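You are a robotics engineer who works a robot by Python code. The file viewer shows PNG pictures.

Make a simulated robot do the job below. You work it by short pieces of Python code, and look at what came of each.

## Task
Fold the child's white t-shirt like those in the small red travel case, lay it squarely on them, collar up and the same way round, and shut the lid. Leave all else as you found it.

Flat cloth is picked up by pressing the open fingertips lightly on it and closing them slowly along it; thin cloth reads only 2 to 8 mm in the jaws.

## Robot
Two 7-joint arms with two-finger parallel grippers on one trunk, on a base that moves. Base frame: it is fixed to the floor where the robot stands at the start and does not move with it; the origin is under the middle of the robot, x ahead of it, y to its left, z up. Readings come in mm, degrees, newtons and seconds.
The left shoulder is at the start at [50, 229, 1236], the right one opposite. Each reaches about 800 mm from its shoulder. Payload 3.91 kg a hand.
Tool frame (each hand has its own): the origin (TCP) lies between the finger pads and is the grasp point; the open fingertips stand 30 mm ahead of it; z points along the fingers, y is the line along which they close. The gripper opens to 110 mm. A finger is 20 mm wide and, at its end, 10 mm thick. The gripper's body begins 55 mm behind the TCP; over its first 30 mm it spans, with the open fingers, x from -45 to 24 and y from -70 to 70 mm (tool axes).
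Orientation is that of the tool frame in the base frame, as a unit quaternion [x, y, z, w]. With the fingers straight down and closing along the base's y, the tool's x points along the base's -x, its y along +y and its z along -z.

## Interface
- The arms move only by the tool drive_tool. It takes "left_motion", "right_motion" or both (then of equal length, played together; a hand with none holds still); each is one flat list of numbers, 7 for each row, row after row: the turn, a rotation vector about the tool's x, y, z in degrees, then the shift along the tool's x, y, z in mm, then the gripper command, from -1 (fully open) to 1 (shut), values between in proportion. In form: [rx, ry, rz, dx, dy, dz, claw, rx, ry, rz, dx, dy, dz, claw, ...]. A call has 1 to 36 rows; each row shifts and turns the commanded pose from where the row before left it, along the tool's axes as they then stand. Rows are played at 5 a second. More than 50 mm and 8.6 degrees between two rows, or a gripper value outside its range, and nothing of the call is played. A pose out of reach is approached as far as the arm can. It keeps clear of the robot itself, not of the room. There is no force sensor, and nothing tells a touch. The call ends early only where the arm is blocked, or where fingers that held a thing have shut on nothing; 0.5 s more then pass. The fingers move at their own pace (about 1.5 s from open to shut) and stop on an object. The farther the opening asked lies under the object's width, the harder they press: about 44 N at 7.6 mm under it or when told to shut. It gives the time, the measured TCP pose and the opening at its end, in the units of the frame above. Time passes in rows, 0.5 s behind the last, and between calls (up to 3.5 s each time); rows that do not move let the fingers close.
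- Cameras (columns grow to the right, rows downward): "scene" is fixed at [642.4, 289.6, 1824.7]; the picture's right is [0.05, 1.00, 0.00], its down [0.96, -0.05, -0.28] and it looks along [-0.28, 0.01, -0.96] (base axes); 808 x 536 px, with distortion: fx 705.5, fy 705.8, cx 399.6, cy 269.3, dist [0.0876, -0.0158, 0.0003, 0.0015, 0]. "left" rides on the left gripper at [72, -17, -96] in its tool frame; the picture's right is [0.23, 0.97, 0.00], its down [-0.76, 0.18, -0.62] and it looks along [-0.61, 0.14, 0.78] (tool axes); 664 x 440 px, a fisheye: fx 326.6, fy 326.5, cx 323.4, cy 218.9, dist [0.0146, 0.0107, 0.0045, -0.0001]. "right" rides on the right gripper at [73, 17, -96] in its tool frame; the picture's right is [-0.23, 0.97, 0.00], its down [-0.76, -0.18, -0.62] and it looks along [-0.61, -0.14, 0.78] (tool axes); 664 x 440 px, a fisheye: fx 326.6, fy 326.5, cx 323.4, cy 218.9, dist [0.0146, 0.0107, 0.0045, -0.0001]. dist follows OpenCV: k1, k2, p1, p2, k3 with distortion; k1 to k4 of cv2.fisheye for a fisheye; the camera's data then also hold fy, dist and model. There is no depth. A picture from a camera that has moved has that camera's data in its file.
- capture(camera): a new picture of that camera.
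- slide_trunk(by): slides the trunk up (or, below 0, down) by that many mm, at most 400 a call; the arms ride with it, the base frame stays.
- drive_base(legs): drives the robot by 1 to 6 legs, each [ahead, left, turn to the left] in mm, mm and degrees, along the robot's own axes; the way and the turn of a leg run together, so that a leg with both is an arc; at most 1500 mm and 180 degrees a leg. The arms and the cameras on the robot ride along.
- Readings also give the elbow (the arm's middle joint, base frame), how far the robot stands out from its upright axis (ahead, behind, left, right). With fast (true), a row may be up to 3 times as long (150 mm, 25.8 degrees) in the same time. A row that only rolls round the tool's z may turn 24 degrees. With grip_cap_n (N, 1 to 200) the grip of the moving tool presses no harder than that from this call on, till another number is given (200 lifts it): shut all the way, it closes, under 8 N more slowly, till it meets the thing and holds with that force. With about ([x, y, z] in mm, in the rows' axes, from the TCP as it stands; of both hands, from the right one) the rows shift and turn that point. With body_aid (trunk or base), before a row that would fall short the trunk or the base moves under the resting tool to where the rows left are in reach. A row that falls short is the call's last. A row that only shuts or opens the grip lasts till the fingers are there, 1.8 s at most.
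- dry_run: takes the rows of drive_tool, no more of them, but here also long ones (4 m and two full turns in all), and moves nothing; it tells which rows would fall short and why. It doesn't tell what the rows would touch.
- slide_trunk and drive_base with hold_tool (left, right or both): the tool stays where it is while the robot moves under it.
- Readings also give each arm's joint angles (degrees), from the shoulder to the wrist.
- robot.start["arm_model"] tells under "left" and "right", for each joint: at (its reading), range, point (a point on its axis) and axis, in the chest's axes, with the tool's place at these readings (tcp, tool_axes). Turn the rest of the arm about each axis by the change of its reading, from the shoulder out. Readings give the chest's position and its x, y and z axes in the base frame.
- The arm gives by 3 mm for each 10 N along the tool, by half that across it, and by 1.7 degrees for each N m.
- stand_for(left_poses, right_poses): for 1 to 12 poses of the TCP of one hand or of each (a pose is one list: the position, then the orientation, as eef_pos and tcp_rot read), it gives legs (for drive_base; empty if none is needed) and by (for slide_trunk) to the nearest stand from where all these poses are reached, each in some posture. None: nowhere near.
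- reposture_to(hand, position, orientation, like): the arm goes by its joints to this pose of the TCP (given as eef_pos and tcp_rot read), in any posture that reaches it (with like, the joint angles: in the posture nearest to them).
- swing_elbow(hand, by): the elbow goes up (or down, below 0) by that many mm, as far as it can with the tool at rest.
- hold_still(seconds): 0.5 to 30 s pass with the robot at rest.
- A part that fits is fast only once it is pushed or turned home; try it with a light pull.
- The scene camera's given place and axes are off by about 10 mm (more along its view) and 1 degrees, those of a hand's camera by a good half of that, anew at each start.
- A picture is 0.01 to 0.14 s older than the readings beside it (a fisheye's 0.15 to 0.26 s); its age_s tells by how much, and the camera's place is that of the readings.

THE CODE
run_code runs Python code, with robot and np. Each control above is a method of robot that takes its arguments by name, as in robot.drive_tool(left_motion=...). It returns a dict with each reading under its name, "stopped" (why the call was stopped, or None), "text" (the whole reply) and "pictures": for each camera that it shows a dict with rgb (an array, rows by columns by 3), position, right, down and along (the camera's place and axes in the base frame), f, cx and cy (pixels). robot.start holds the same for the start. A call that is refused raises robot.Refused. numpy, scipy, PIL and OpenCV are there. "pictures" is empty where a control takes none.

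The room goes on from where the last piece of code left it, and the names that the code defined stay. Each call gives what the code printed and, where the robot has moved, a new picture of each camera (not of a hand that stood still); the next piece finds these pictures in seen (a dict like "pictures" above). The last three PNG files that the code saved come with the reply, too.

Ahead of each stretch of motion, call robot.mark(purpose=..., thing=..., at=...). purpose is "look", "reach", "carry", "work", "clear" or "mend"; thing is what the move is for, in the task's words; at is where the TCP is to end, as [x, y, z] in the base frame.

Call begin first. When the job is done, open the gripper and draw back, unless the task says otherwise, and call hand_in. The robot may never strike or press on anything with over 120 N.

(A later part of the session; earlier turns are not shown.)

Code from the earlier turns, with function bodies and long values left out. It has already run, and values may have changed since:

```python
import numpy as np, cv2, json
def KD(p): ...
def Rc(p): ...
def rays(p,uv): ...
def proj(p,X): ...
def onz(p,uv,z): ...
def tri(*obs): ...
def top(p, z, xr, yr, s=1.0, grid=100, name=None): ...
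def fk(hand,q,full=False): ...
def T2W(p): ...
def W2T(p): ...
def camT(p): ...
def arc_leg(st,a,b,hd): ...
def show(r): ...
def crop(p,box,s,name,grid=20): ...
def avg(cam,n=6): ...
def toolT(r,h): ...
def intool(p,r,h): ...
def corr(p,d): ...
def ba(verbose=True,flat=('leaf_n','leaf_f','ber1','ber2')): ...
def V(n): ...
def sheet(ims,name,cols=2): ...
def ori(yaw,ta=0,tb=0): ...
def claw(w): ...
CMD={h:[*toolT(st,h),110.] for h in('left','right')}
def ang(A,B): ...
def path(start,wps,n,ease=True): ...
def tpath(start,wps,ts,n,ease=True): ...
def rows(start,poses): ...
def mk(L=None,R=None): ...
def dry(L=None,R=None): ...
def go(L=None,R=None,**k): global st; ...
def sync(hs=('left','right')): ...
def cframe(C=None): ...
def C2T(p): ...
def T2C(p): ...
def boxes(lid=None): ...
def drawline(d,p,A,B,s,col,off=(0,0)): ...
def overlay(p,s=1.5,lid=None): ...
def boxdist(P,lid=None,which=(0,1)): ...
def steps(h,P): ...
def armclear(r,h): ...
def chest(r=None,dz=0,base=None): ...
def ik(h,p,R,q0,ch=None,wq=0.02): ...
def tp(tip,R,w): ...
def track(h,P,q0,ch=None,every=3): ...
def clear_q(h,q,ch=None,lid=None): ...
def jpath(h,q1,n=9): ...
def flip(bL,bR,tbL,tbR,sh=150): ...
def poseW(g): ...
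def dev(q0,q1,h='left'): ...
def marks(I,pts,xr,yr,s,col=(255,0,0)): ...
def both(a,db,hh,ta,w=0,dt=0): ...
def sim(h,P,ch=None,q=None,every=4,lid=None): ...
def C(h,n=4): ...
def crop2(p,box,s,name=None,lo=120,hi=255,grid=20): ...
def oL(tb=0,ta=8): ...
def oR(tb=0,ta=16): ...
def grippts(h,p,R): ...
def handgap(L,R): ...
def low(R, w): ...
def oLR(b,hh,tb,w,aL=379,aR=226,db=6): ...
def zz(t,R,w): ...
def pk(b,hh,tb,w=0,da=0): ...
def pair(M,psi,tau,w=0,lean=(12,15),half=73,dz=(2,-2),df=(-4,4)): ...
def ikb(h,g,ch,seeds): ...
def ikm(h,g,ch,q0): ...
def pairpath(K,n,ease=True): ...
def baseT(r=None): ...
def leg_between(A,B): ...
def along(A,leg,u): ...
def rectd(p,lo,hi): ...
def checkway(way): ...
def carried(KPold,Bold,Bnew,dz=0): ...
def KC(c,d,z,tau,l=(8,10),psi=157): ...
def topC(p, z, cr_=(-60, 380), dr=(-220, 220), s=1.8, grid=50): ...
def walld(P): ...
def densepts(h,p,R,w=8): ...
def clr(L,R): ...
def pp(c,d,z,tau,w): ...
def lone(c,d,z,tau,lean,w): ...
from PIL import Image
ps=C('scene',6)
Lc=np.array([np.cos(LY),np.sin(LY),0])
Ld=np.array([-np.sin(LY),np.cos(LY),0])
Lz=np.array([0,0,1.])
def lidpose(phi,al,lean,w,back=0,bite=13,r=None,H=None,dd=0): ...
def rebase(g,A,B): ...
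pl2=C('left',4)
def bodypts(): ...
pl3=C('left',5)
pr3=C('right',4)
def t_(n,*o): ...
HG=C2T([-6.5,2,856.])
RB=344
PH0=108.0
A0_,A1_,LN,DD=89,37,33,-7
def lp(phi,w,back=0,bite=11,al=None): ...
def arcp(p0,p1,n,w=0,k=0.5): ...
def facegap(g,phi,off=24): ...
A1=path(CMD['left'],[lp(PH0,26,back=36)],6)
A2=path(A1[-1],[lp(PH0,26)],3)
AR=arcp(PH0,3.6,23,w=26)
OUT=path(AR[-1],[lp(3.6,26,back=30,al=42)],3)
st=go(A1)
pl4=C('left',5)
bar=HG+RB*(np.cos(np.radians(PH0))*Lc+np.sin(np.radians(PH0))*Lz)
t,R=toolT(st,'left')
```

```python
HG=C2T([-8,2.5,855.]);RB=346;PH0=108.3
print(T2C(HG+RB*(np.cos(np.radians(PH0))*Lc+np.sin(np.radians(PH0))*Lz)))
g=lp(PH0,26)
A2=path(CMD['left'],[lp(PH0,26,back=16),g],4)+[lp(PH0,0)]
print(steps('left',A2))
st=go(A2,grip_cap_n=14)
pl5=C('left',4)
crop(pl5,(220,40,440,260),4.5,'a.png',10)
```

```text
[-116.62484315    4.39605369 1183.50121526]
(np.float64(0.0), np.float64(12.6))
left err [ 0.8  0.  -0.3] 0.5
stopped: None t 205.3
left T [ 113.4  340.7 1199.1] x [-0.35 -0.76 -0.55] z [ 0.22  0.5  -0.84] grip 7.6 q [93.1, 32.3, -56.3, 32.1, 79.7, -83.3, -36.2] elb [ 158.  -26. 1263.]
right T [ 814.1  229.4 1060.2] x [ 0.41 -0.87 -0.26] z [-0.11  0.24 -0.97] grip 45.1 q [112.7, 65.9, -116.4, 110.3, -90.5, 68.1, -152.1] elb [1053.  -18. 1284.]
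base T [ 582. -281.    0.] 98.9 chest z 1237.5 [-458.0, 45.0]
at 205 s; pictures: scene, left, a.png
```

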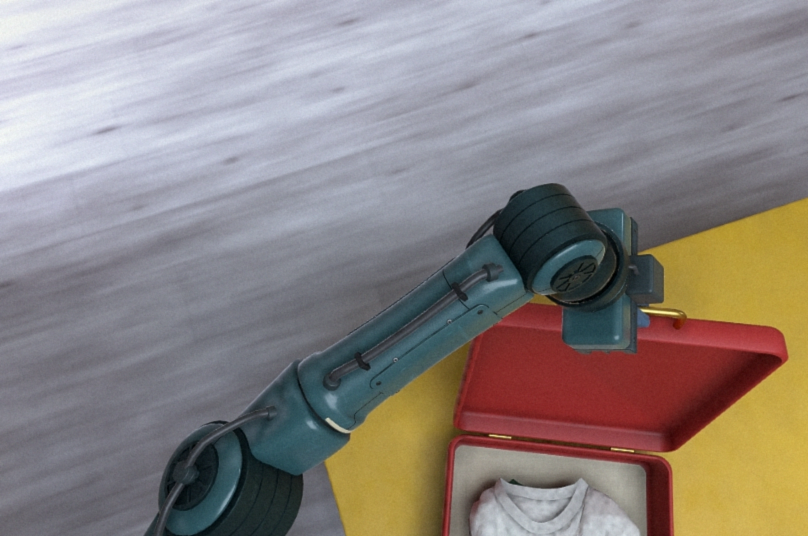

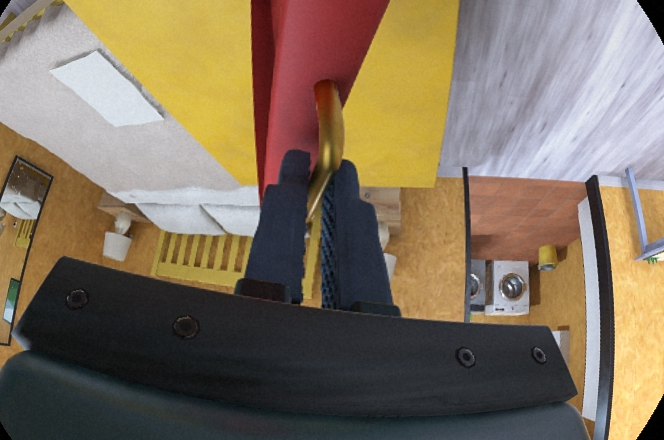

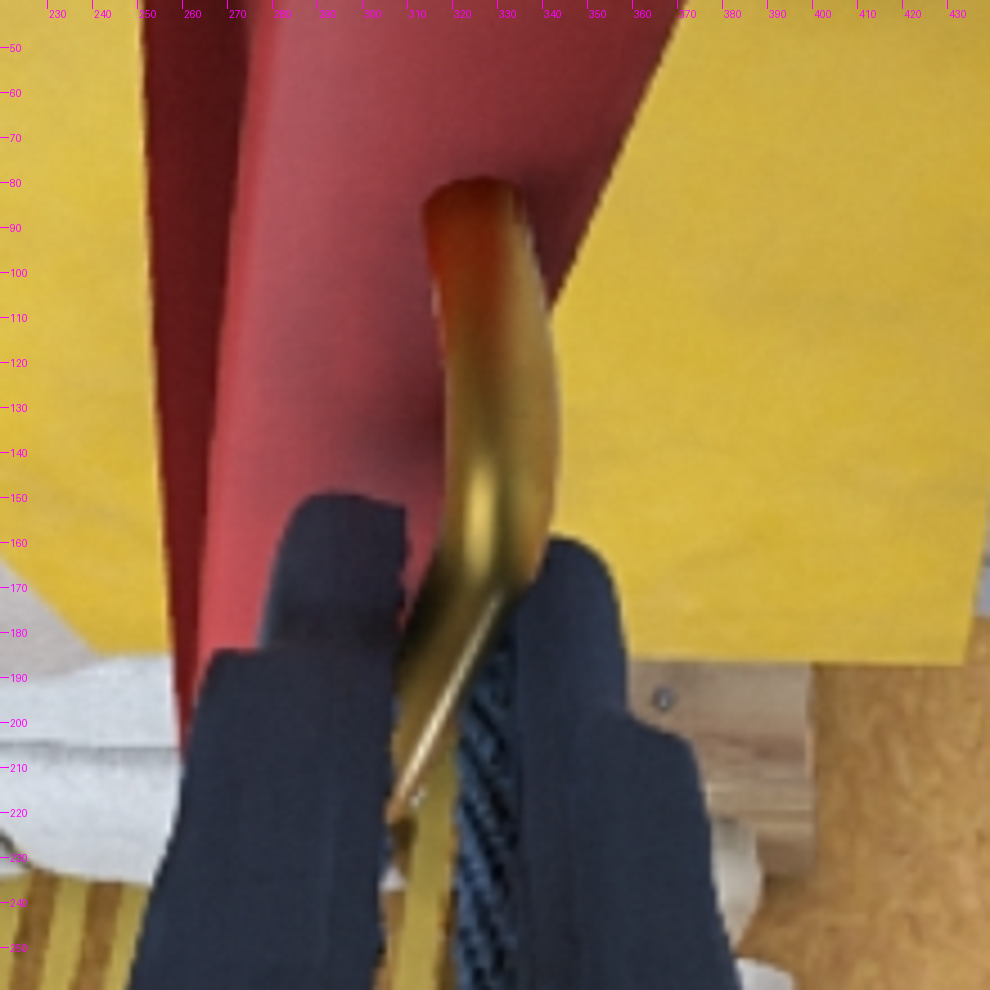

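```python
robot.mark(purpose='work',thing='lid of the red travel case',at=T2W(lp(3.6,0)[0]).round().tolist())
AR=arcp(PH0,84,7,w=0,k=0.4)
print(steps('left',AR))
st=go(AR)
pr6=C('right',3);ps6=C('scene',3)
a=crop(pr3,(460,0,664,260),3,'t.jpg',20);b=crop(pr6,(460,0,664,260),3,'t.jpg',20)
W=Image.new('RGB',(a.width*2,a.height));W.paste(a,(0,0));W.paste(b,(a.width,0));W.save('a.png')
```

```text
(np.float64(2.4), np.float64(29.7))
left err [ 0.7  0.7 -0. ] 0.4
stopped: None t 207.1
left T [ 248.6  281.1 1214.6] x [-0.46 -0.71 -0.53] z [ 0.05  0.58 -0.82] grip 7.6 q [87.3, 43.8, -61.3, 86.3, 70.6, -84.6, 0.7] elb [ 114.  -67. 1236.]
right T [ 814.   230.  1059.8] x [ 0.41 -0.87 -0.26] z [-0.11  0.24 -0.97] grip 45.1 q [112.6, 65.8, -116.4, 110.3, -90.6, 68.1, -152.1] elb [1053.  -18. 1285.]
base T [ 582. -281.    0.] 98.9 chest z 1238.0 [-458.0, 45.0]
at 207 s; pictures: scene, left, a.png
```

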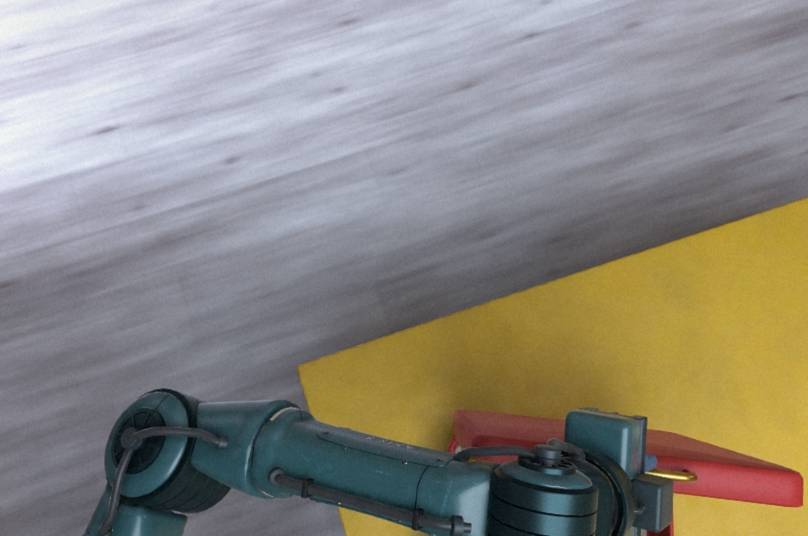

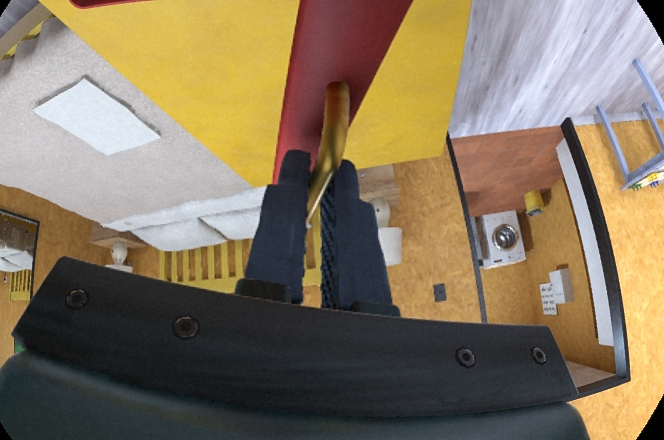

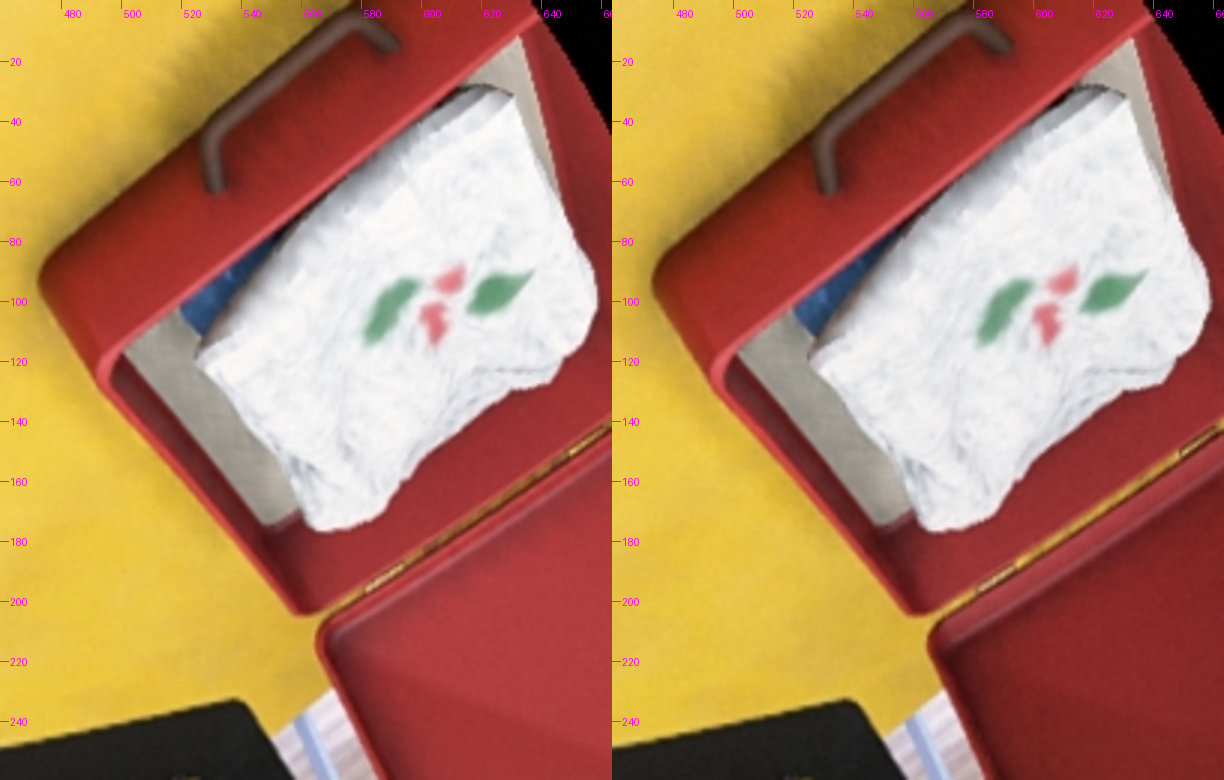

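```python
AR=arcp(84,9,19,w=0,k=0.55)
print(steps('left',AR))
st=go(AR)
pr7=C('right',3);pl7=C('left',3)
a=crop(pr3,(460,0,664,260),3,'t.jpg',20);b=crop(pr7,(460,0,664,260),3,'t.jpg',20)
W=Image.new('RGB',(a.width*2,a.height));W.paste(a,(0,0));W.paste(b,(a.width,0));W.save('a.png')
crop(pl7,(200,0,560,280),3,'b.png',20)
```

```text
(np.float64(3.0), np.float64(37.7))
left err [-0.7 -0.6 -1.4] 0.4
stopped: None t 211.4
left T [534.3 152.  917.9] x [-0.72 -0.6  -0.34] z [-0.37  0.76 -0.53] grip 7.6 q [66.5, 1.2, -109.6, 96.9, 14.0, -105.7, 54.3] elb [ 318.   12. 1108.]
right T [ 813.5  229.5 1060.4] x [ 0.41 -0.87 -0.26] z [-0.11  0.24 -0.96] grip 45.1 q [112.7, 65.9, -116.4, 110.3, -90.5, 68.2, -152.1] elb [1053.  -18. 1284.]
base T [ 582. -281.    0.] 98.9 chest z 1237.3 [-458.0, 45.0]
at 211 s; pictures: scene, left, a.png, b.png
```

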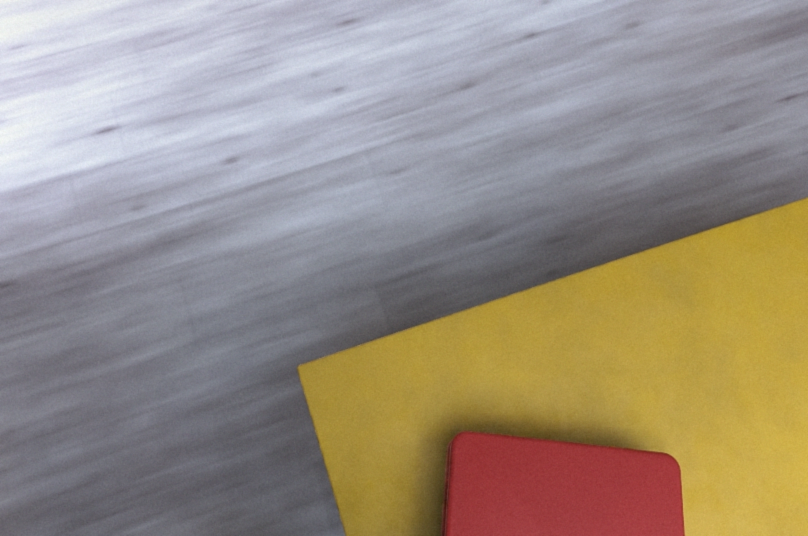

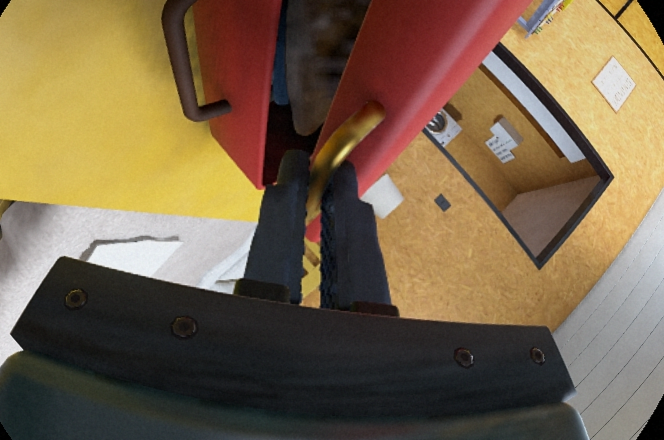

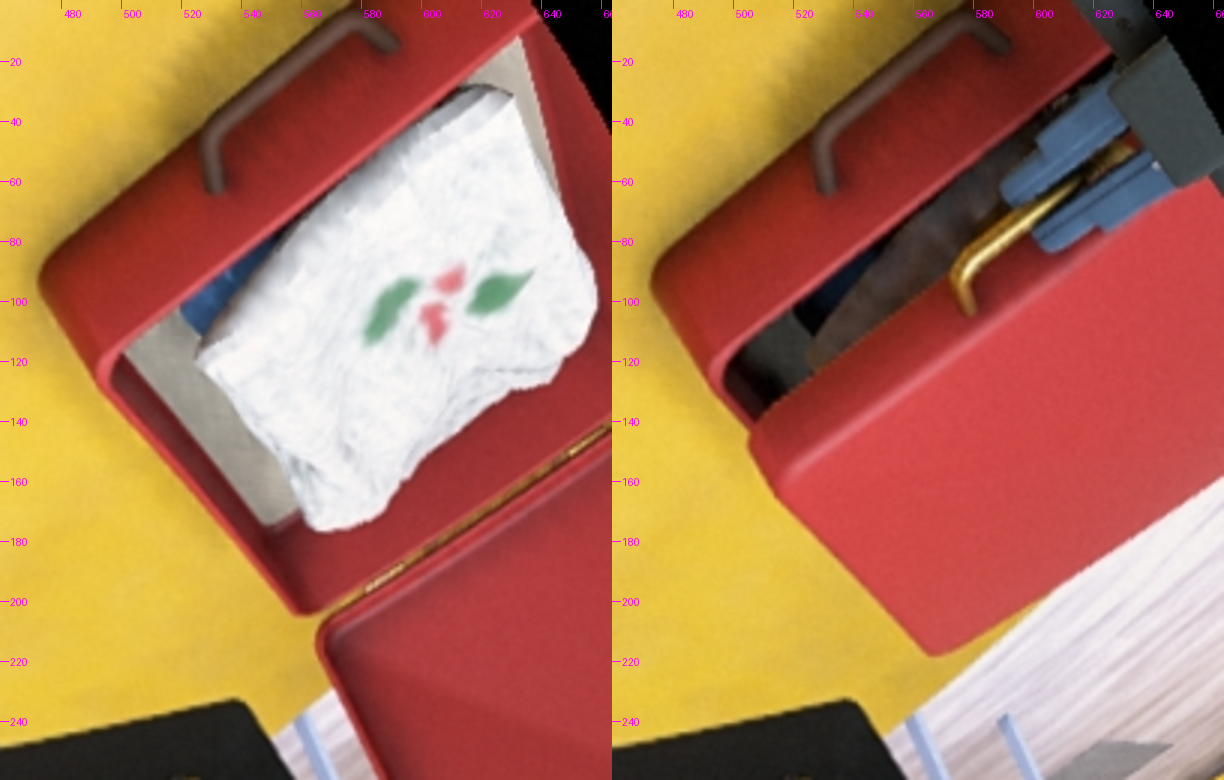

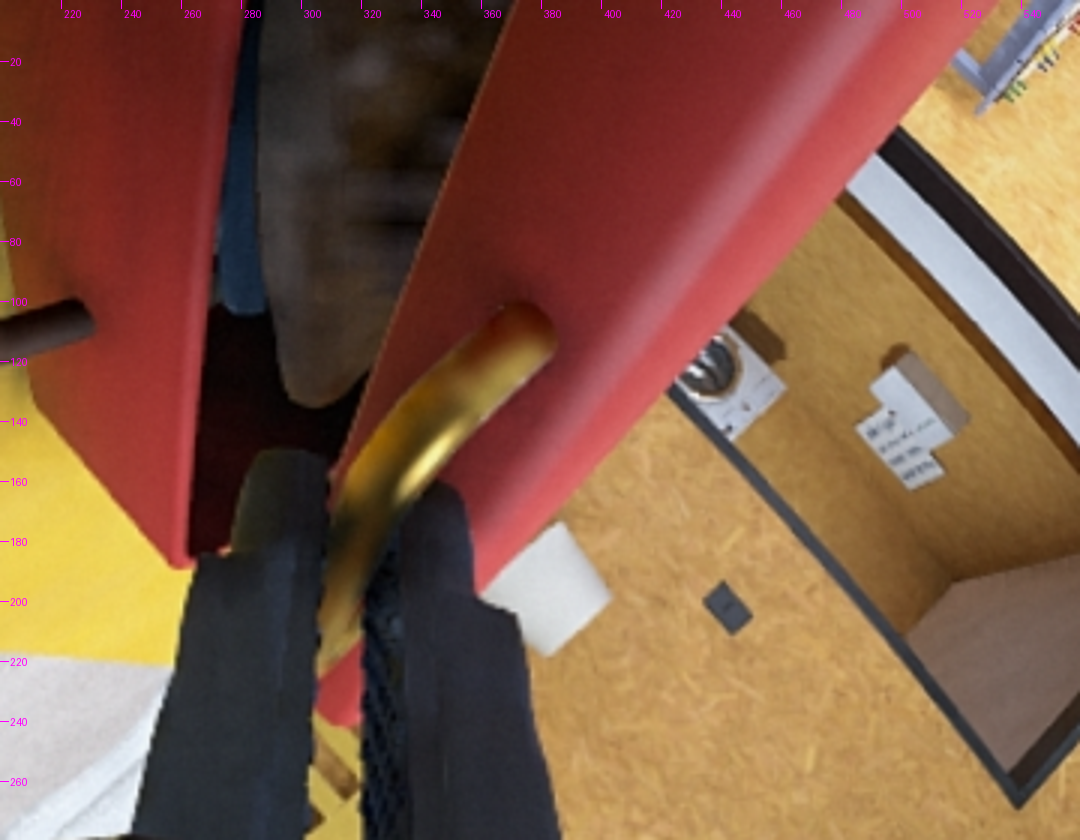

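```python
def onc(p,uv,c0):
    d=rays(p,uv);o=np.array(p['position'],float);P0=HG+Lc*c0
    X=o+d*(((P0-o)@Lc)/(d@Lc))[:,None];return np.c_[(X-HG)@Lc,(X-HG)@Ld,X[:,2]].round(1)
for c0 in (314,320):
    print('rim',onc(pl7,[(277,10),(270,70),(263,150)],c0+2).tolist())
    print('lid',onc(pl7,[(366,10),(343,70),(325,117)],c0).tolist())
    print('foot',onc(pl7,[(376,110)],c0).tolist())
    print('R rim',onc(pr7,[(510,110),(560,69),(610,29)],c0+5).tolist(),'lid',onc(pr7,[(520,128),(560,96)],c0+3).tolist())
```

```text
rim [[316.0, -43.9, 851.2], [316.0, -8.0, 850.4], [316.0, 71.6, 848.6]]
lid [[314.0, -67.0, 888.0], [314.0, -39.0, 887.4], [314.0, -7.8, 886.5]]
foot [[314.0, -34.8, 905.9]]
R rim [[319.0, 104.4, 841.8], [319.0, 21.0, 840.5], [319.0, -62.1, 841.5]] lid [[317.0, 107.2, 872.8], [317.0, 44.0, 871.4]]
rim [[322.0, -50.4, 857.9], [322.0, -17.4, 857.2], [322.0, 55.7, 855.5]]
lid [[320.0, -71.5, 891.6], [320.0, -45.7, 891.1], [320.0, -17.0, 890.3]]
foot [[320.0, -41.9, 908.1]]
R rim [[325.0, 104.1, 847.3], [325.0, 22.2, 846.0], [325.0, -59.3, 847.0]] lid [[323.0, 106.8, 877.7], [323.0, 44.8, 876.4]]
at 211 s; pictures: none, as the robot has not moved
```

```python
AR=arcp(9,2.5,5,w=0,k=0.6)
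print(steps('left',AR))
st=go(AR)
pr8=C('right',3);pl8=C('left',3)
a=crop(pr3,(460,0,664,260),3,'t.jpg',20);b=crop(pr8,(460,0,664,260),3,'t.jpg',20)
W=Image.new('RGB',(a.width*2,a.height));W.paste(a,(0,0));W.paste(b,(a.width,0));W.save('a.png')
crop(pl8,(200,0,560,280),3,'b.png',20)
```

```text
(np.float64(1.0), np.float64(12.5))
left err [-1.1 -0.5  3.2] 0.9
stopped: None t 212.9
left T [537.8 150.3 882.9] x [-0.74 -0.59 -0.32] z [-0.4   0.77 -0.49] grip 7.6 q [63.1, -2.0, -114.0, 89.7, 11.1, -104.3, 55.9] elb [ 336.    5. 1091.]
right T [ 813.4  228.7 1060.4] x [ 0.41 -0.87 -0.26] z [-0.11  0.24 -0.96] grip 45.1 q [112.6, 65.9, -116.5, 110.3, -90.6, 68.1, -152.1] elb [1053.  -18. 1285.]
base T [ 582. -281.    0.] 98.9 chest z 1237.6 [-458.0, 45.0]
at 213 s; pictures: scene, left, a.png, b.png
```

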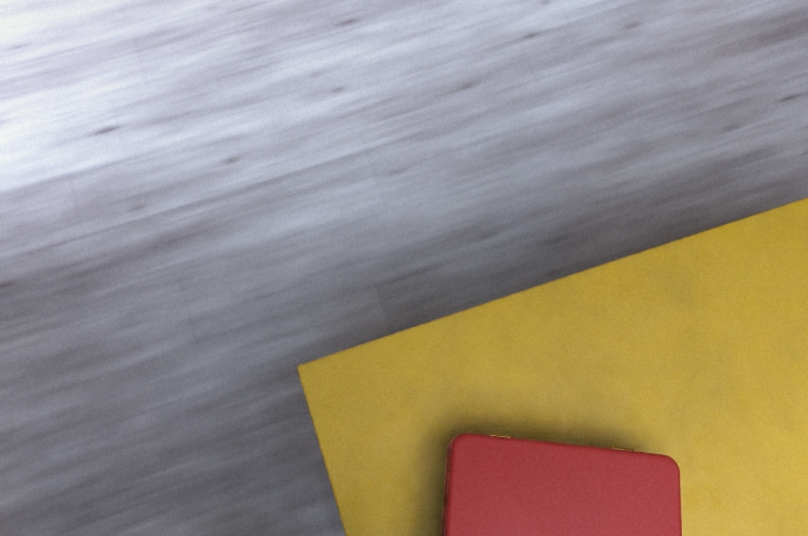

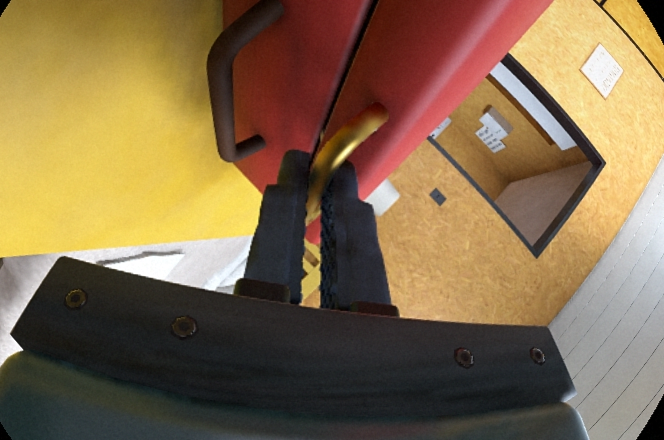

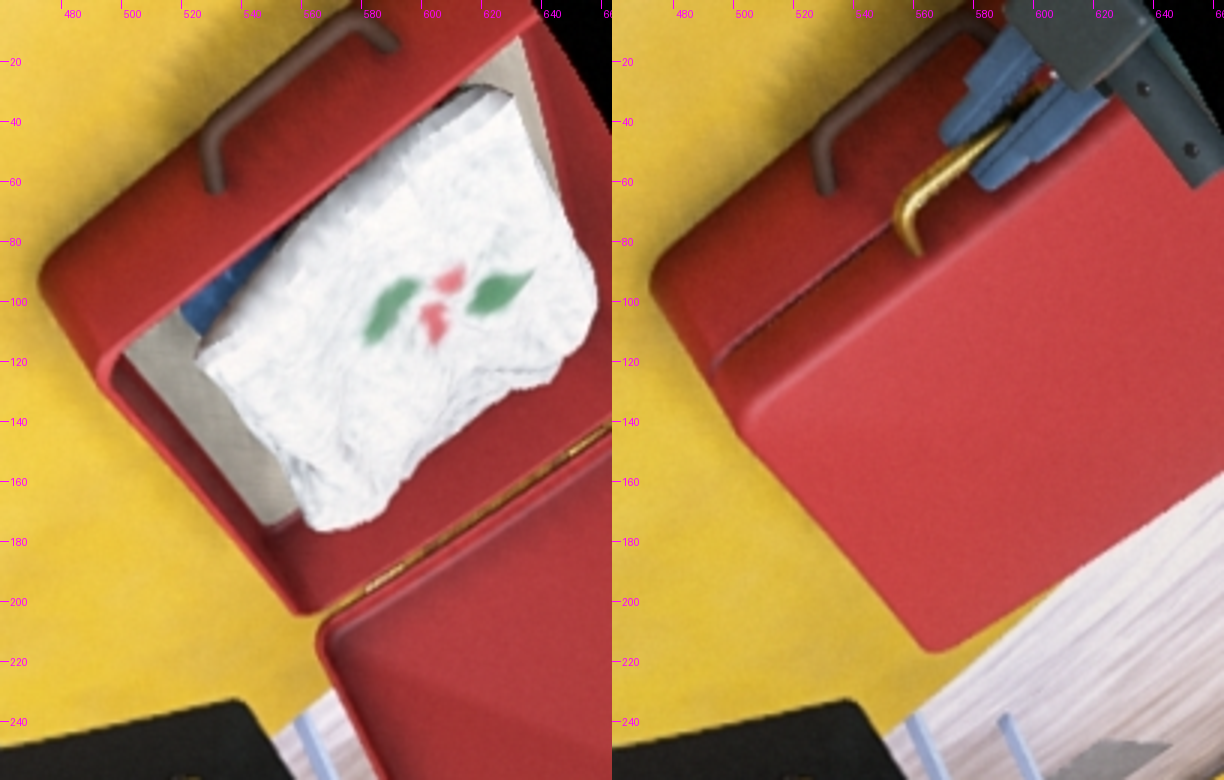

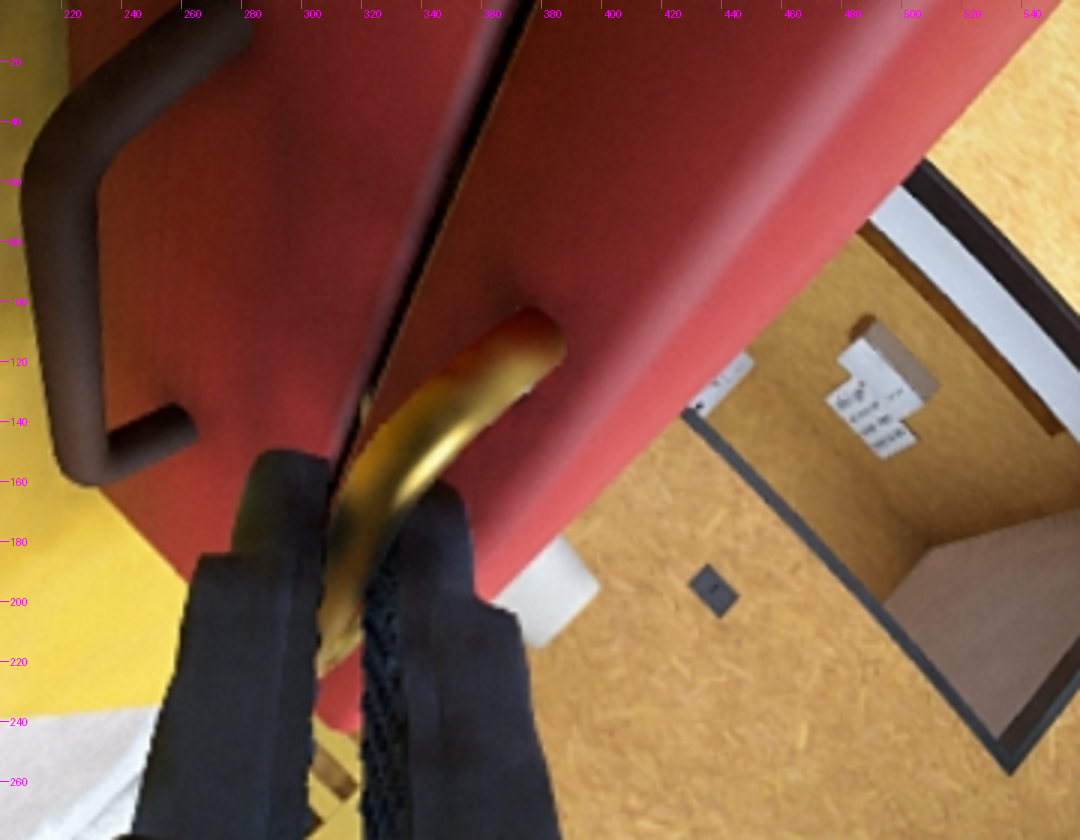

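```python
g0=lp(3.05,0);g1=lp(3.05,17)
w1=lp(3.05,17,back=14);w2=lp(3.4,24,back=36,al=40)
gE=lidpose(30,62,30,70);gE[0]=np.array([505,75,1095.])
OUT=[g0,g1]+tpath(g1,[w1,w2,gE],[0.2,0.36,1.0],13,True)
print(steps('left',OUT));print([facegap(g,3.6,off=26) for g in OUT])
q=sim('left',OUT,every=2,lid=0)
print(handgap(OUT,[CMD['right']]*len(OUT)))
r=dry(OUT)
```

```text
(np.float64(4.3), np.float64(35.2))
[6.6, 3.9, 4.9, 6.6, 9.6, 14.3, 22.6, 30.9, 49.3, 76.1, 95.6, 117.3, 136.7, 151.9, 164.4]
  l [539. 151. 883.] [  63.   -2. -114.   90.   11. -104.   56.] 0.0 [ 334.    4. 1091.] [219.0, 148.0, 41.0]
  l [540. 148. 884.] [  63.   -2. -114.   90.   11. -104.   56.] 0.0 [ 335.    4. 1091.] [219.0, 150.0, 43.0]
  l [545. 139. 891.] [  63.   -2. -113.   92.   12. -106.   56.] 0.0 [ 337.    4. 1092.] [219.0, 157.0, 52.0]
  l [551. 117. 917.] [  64.   -0. -109.  101.   14. -110.   57.] 0.0 [ 326.    6. 1096.] [224.0, 180.0, 70.0]
  l [542.  97. 973.] [  69.    5. -102.  114.   24. -113.   60.] 0.0 [ 299.   15. 1124.] [251.0, 228.0, 103.0]
  l [ 524.   83. 1037.] [  80.    9.  -96.  124.   40. -113.   65.] 0.0 [ 272.   25. 1180.] [303.0, 292.0, 154.0]
  l [ 510.   77. 1080.] [  85.   13.  -89.  129.   49. -113.   66.] 0.0 [ 251.   23. 1210.] [335.0, 334.0, 193.0]
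  l [ 505.   75. 1095.] [  86.   14.  -87.  130.   52. -113.   66.] 0.0 [ 244.   22. 1219.] [345.0, 345.0, 206.0]
left min clear 41.0 max err 0
[202, 202, 202, 202, 202, 202, 199, 196, 194, 199, 192, 191, 194, 199, 204]
every row is in reach
at 213 s; pictures: scene
```

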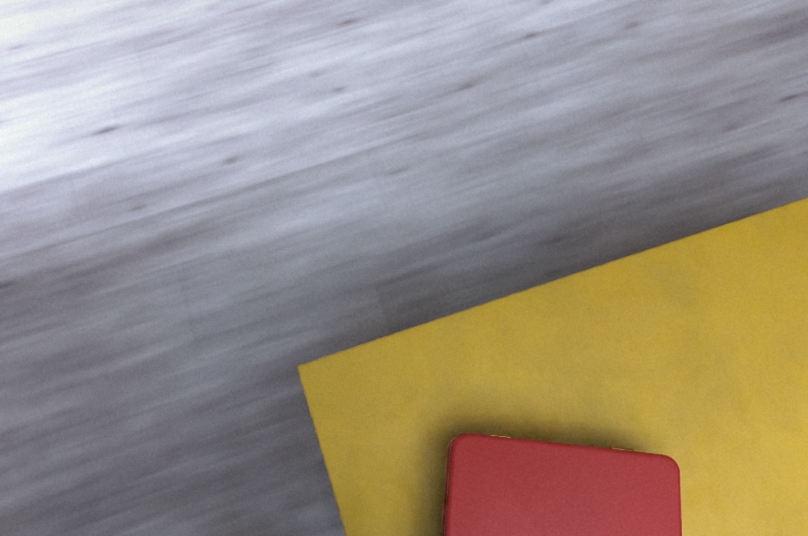

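```python
w2=lp(3.4,24,back=36,al=43)
gE=lidpose(30,76,24,80);gE[0]=np.array([510,85,1085.])
OUT=[g0,g1]+tpath(g1,[w1,w2,gE],[0.2,0.36,1.0],12,True)
barc=HG+RB*(np.cos(np.radians(3.05))*Lc+np.sin(np.radians(3.05))*Lz);BAR=np.array([barc+t*Ld for t in np.arange(-42,43,2.)])
print(steps('left',OUT),[round(cdist(densepts('left',g[0],g[1],max(g[2],8)),BAR).min()) for g in OUT])
q=sim('left',OUT,every=3,lid=0)
r=dry(OUT)
if 'every row' in r['text'] and steps('left',OUT)[0]<8.5:
    robot.mark(purpose='clear',thing='lid of the red travel case',at=T2W(gE[0]).round().tolist())
    st=go(OUT)
    pr9=C('right',4);pl9=C('left',4);ps9=C('scene',4)
    a=crop(pr8,(460,0,664,260),3,'t.jpg',20);b=crop(pr9,(460,0,664,260),3,'t.jpg',20)
    W=Image.new('RGB',(a.width*2,a.height));W.paste(a,(0,0));W.paste(b,(a.width,0));W.save('a.png')
    Image.fromarray(pl9['rgb']).resize((1328,880),Image.LANCZOS).save('b.png')
```

```text
Traceback (most recent call last):
  File "code116", line 5, in <module>
    print(steps('left',OUT),[round(cdist(densepts('left',g[0],g[1],max(g[2],8)),BAR).min()) for g in OUT])
                                   ^^^^^
NameError: name 'cdist' is not defined
at 213 s; pictures: none, as the robot has not moved
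```

```python
from scipy.spatial.distance import cdist
dm=[round(cdist(densepts('left',g[0],g[1],max(g[2],8)),BAR).min()) for g in OUT]
print(steps('left',OUT),dm)
q=sim('left',OUT,every=3,lid=0)
r=dry(OUT)
if 'every row' in r['text'] and steps('left',OUT)[0]<8.5 and min(dm[2:])>=7:
    robot.mark(purpose='clear',thing='lid of the red travel case',at=T2W(gE[0]).round().tolist())
    st=go(OUT)
    pr9=C('right',4);pl9=C('left',4);ps9=C('scene',4)
    a=crop(pr8,(460,0,664,260),3,'t.jpg',20);b=crop(pr9,(460,0,664,260),3,'t.jpg',20)
    W=Image.new('RGB',(a.width*2,a.height));W.paste(a,(0,0));W.paste(b,(a.width,0));W.save('a.png')
    Image.fromarray(pl9['rgb']).resize((1328,880),Image.LANCZOS).save('b.png')
```

```text
(np.float64(7.0), np.float64(35.0)) [13, 17, 16, 16, 17, 17, 26, 41, 65, 94, 124, 149, 168, 183]
  l [540. 150. 883.] [  63.   -2. -114.   90.   11. -104.   56.] 0.0 [ 335.    4. 1091.] [219.0, 149.0, 42.0]
  l [546. 136. 894.] [  63.   -2. -112.   94.   12. -106.   56.] 0.0 [ 334.    4. 1092.] [220.0, 160.0, 54.0]
  l [544. 104. 961.] [  65.    7.  -97.  112.   24. -109.   57.] 0.0 [ 288.    5. 1107.] [240.0, 219.0, 93.0]
  l [ 521.   88. 1052.] [  68.   14.  -77.  124.   44. -113.   56.] 0.0 [ 249.    3. 1129.] [268.0, 268.0, 166.0]
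  l [ 510.   85. 1085.] [  72.   16.  -71.  126.   53. -113.   57.] 0.0 [ 235.    5. 1149.] [288.0, 288.0, 196.0]
left min clear 41.0 max err 0
every row is in reach
left err [-0.5 -0.4 -1. ] 0.4
stopped: None t 216.3
left T [ 509.5   84.6 1084. ] x [-0.46 -0.79 -0.4 ] z [-0.04  0.47 -0.88] grip 79.5 q [88.1, 20.0, -85.8, 126.0, 63.1, -98.7, 66.9] elb [ 217.   12. 1231.]
right T [ 813.7  229.5 1059.9] x [ 0.41 -0.87 -0.26] z [-0.11  0.24 -0.97] grip 45.1 q [112.4, 65.8, -116.6, 110.3, -90.7, 67.8, -152.0] elb [1053.  -18. 1286.]
base T [ 582. -281.    0.] 98.9 chest z 1239.7 [-458.0, 45.0]
at 216 s; pictures: scene, left, a.png, b.png
```

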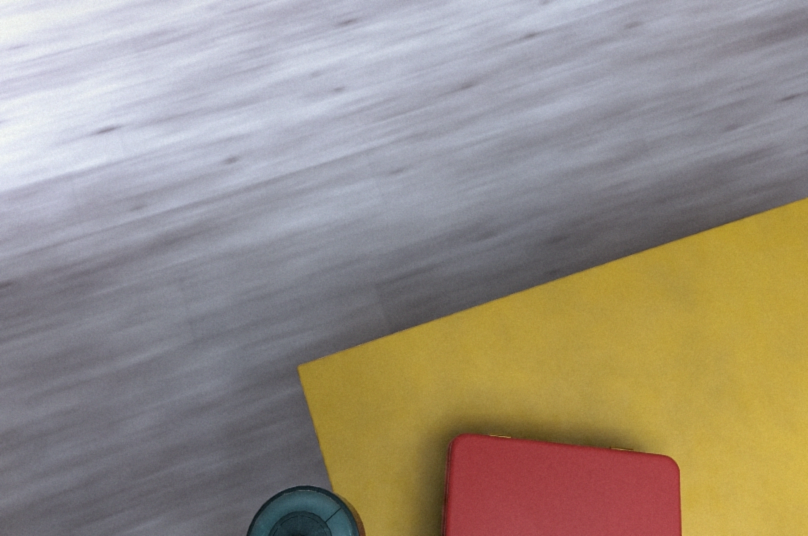

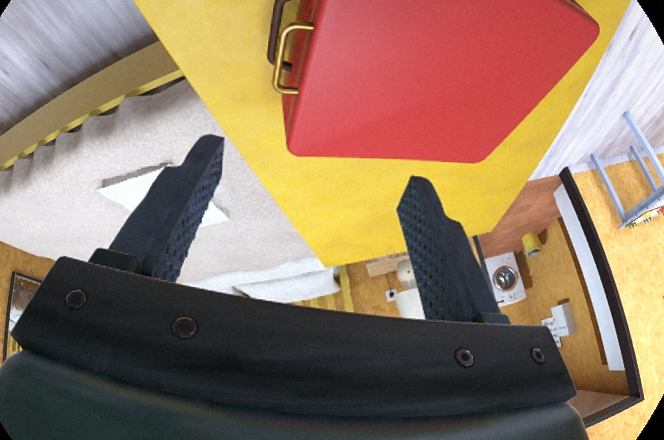

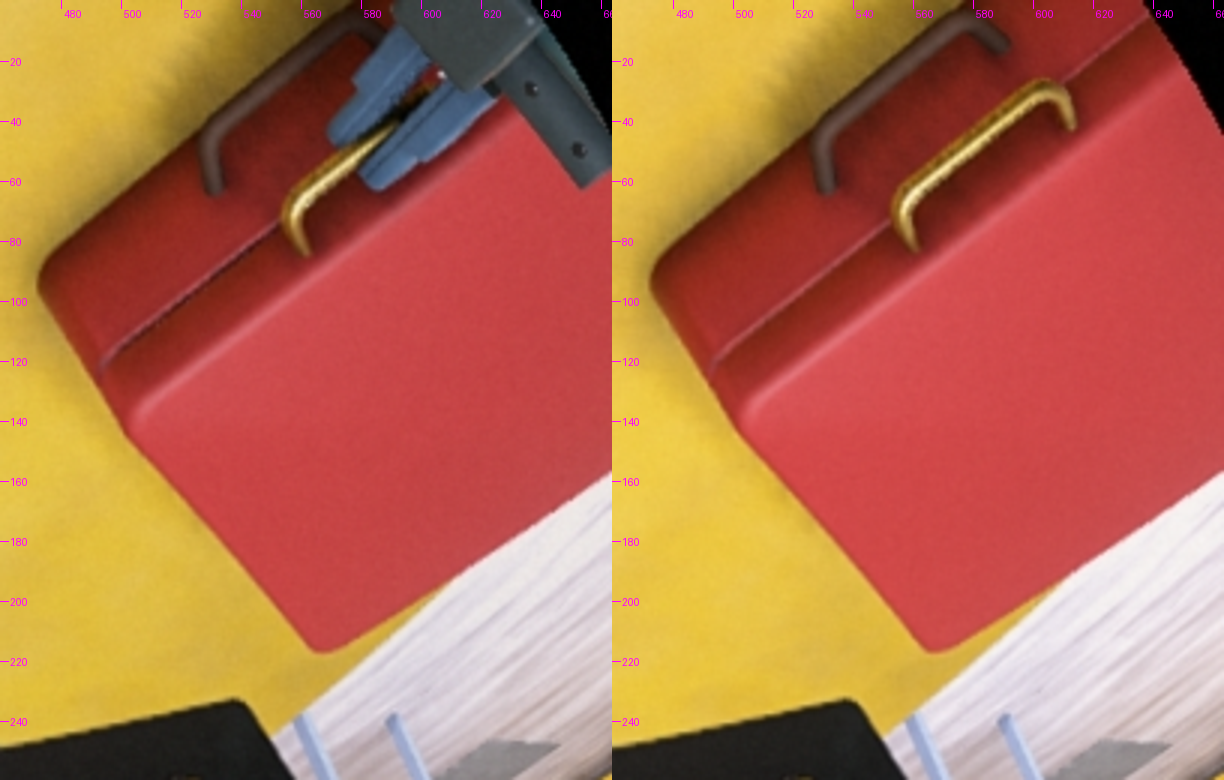

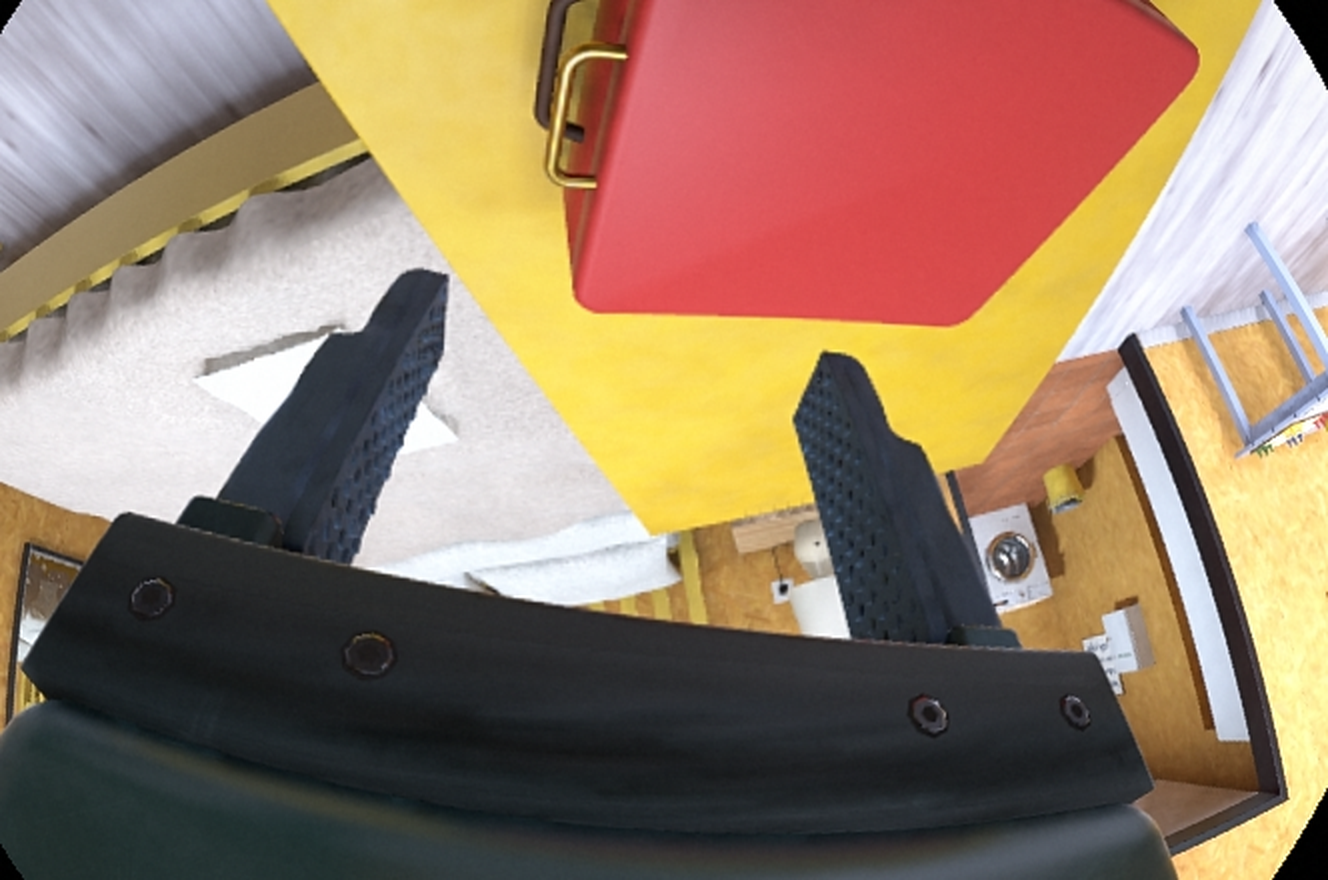

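Request:
hand_in()

```text
Handed in.
```

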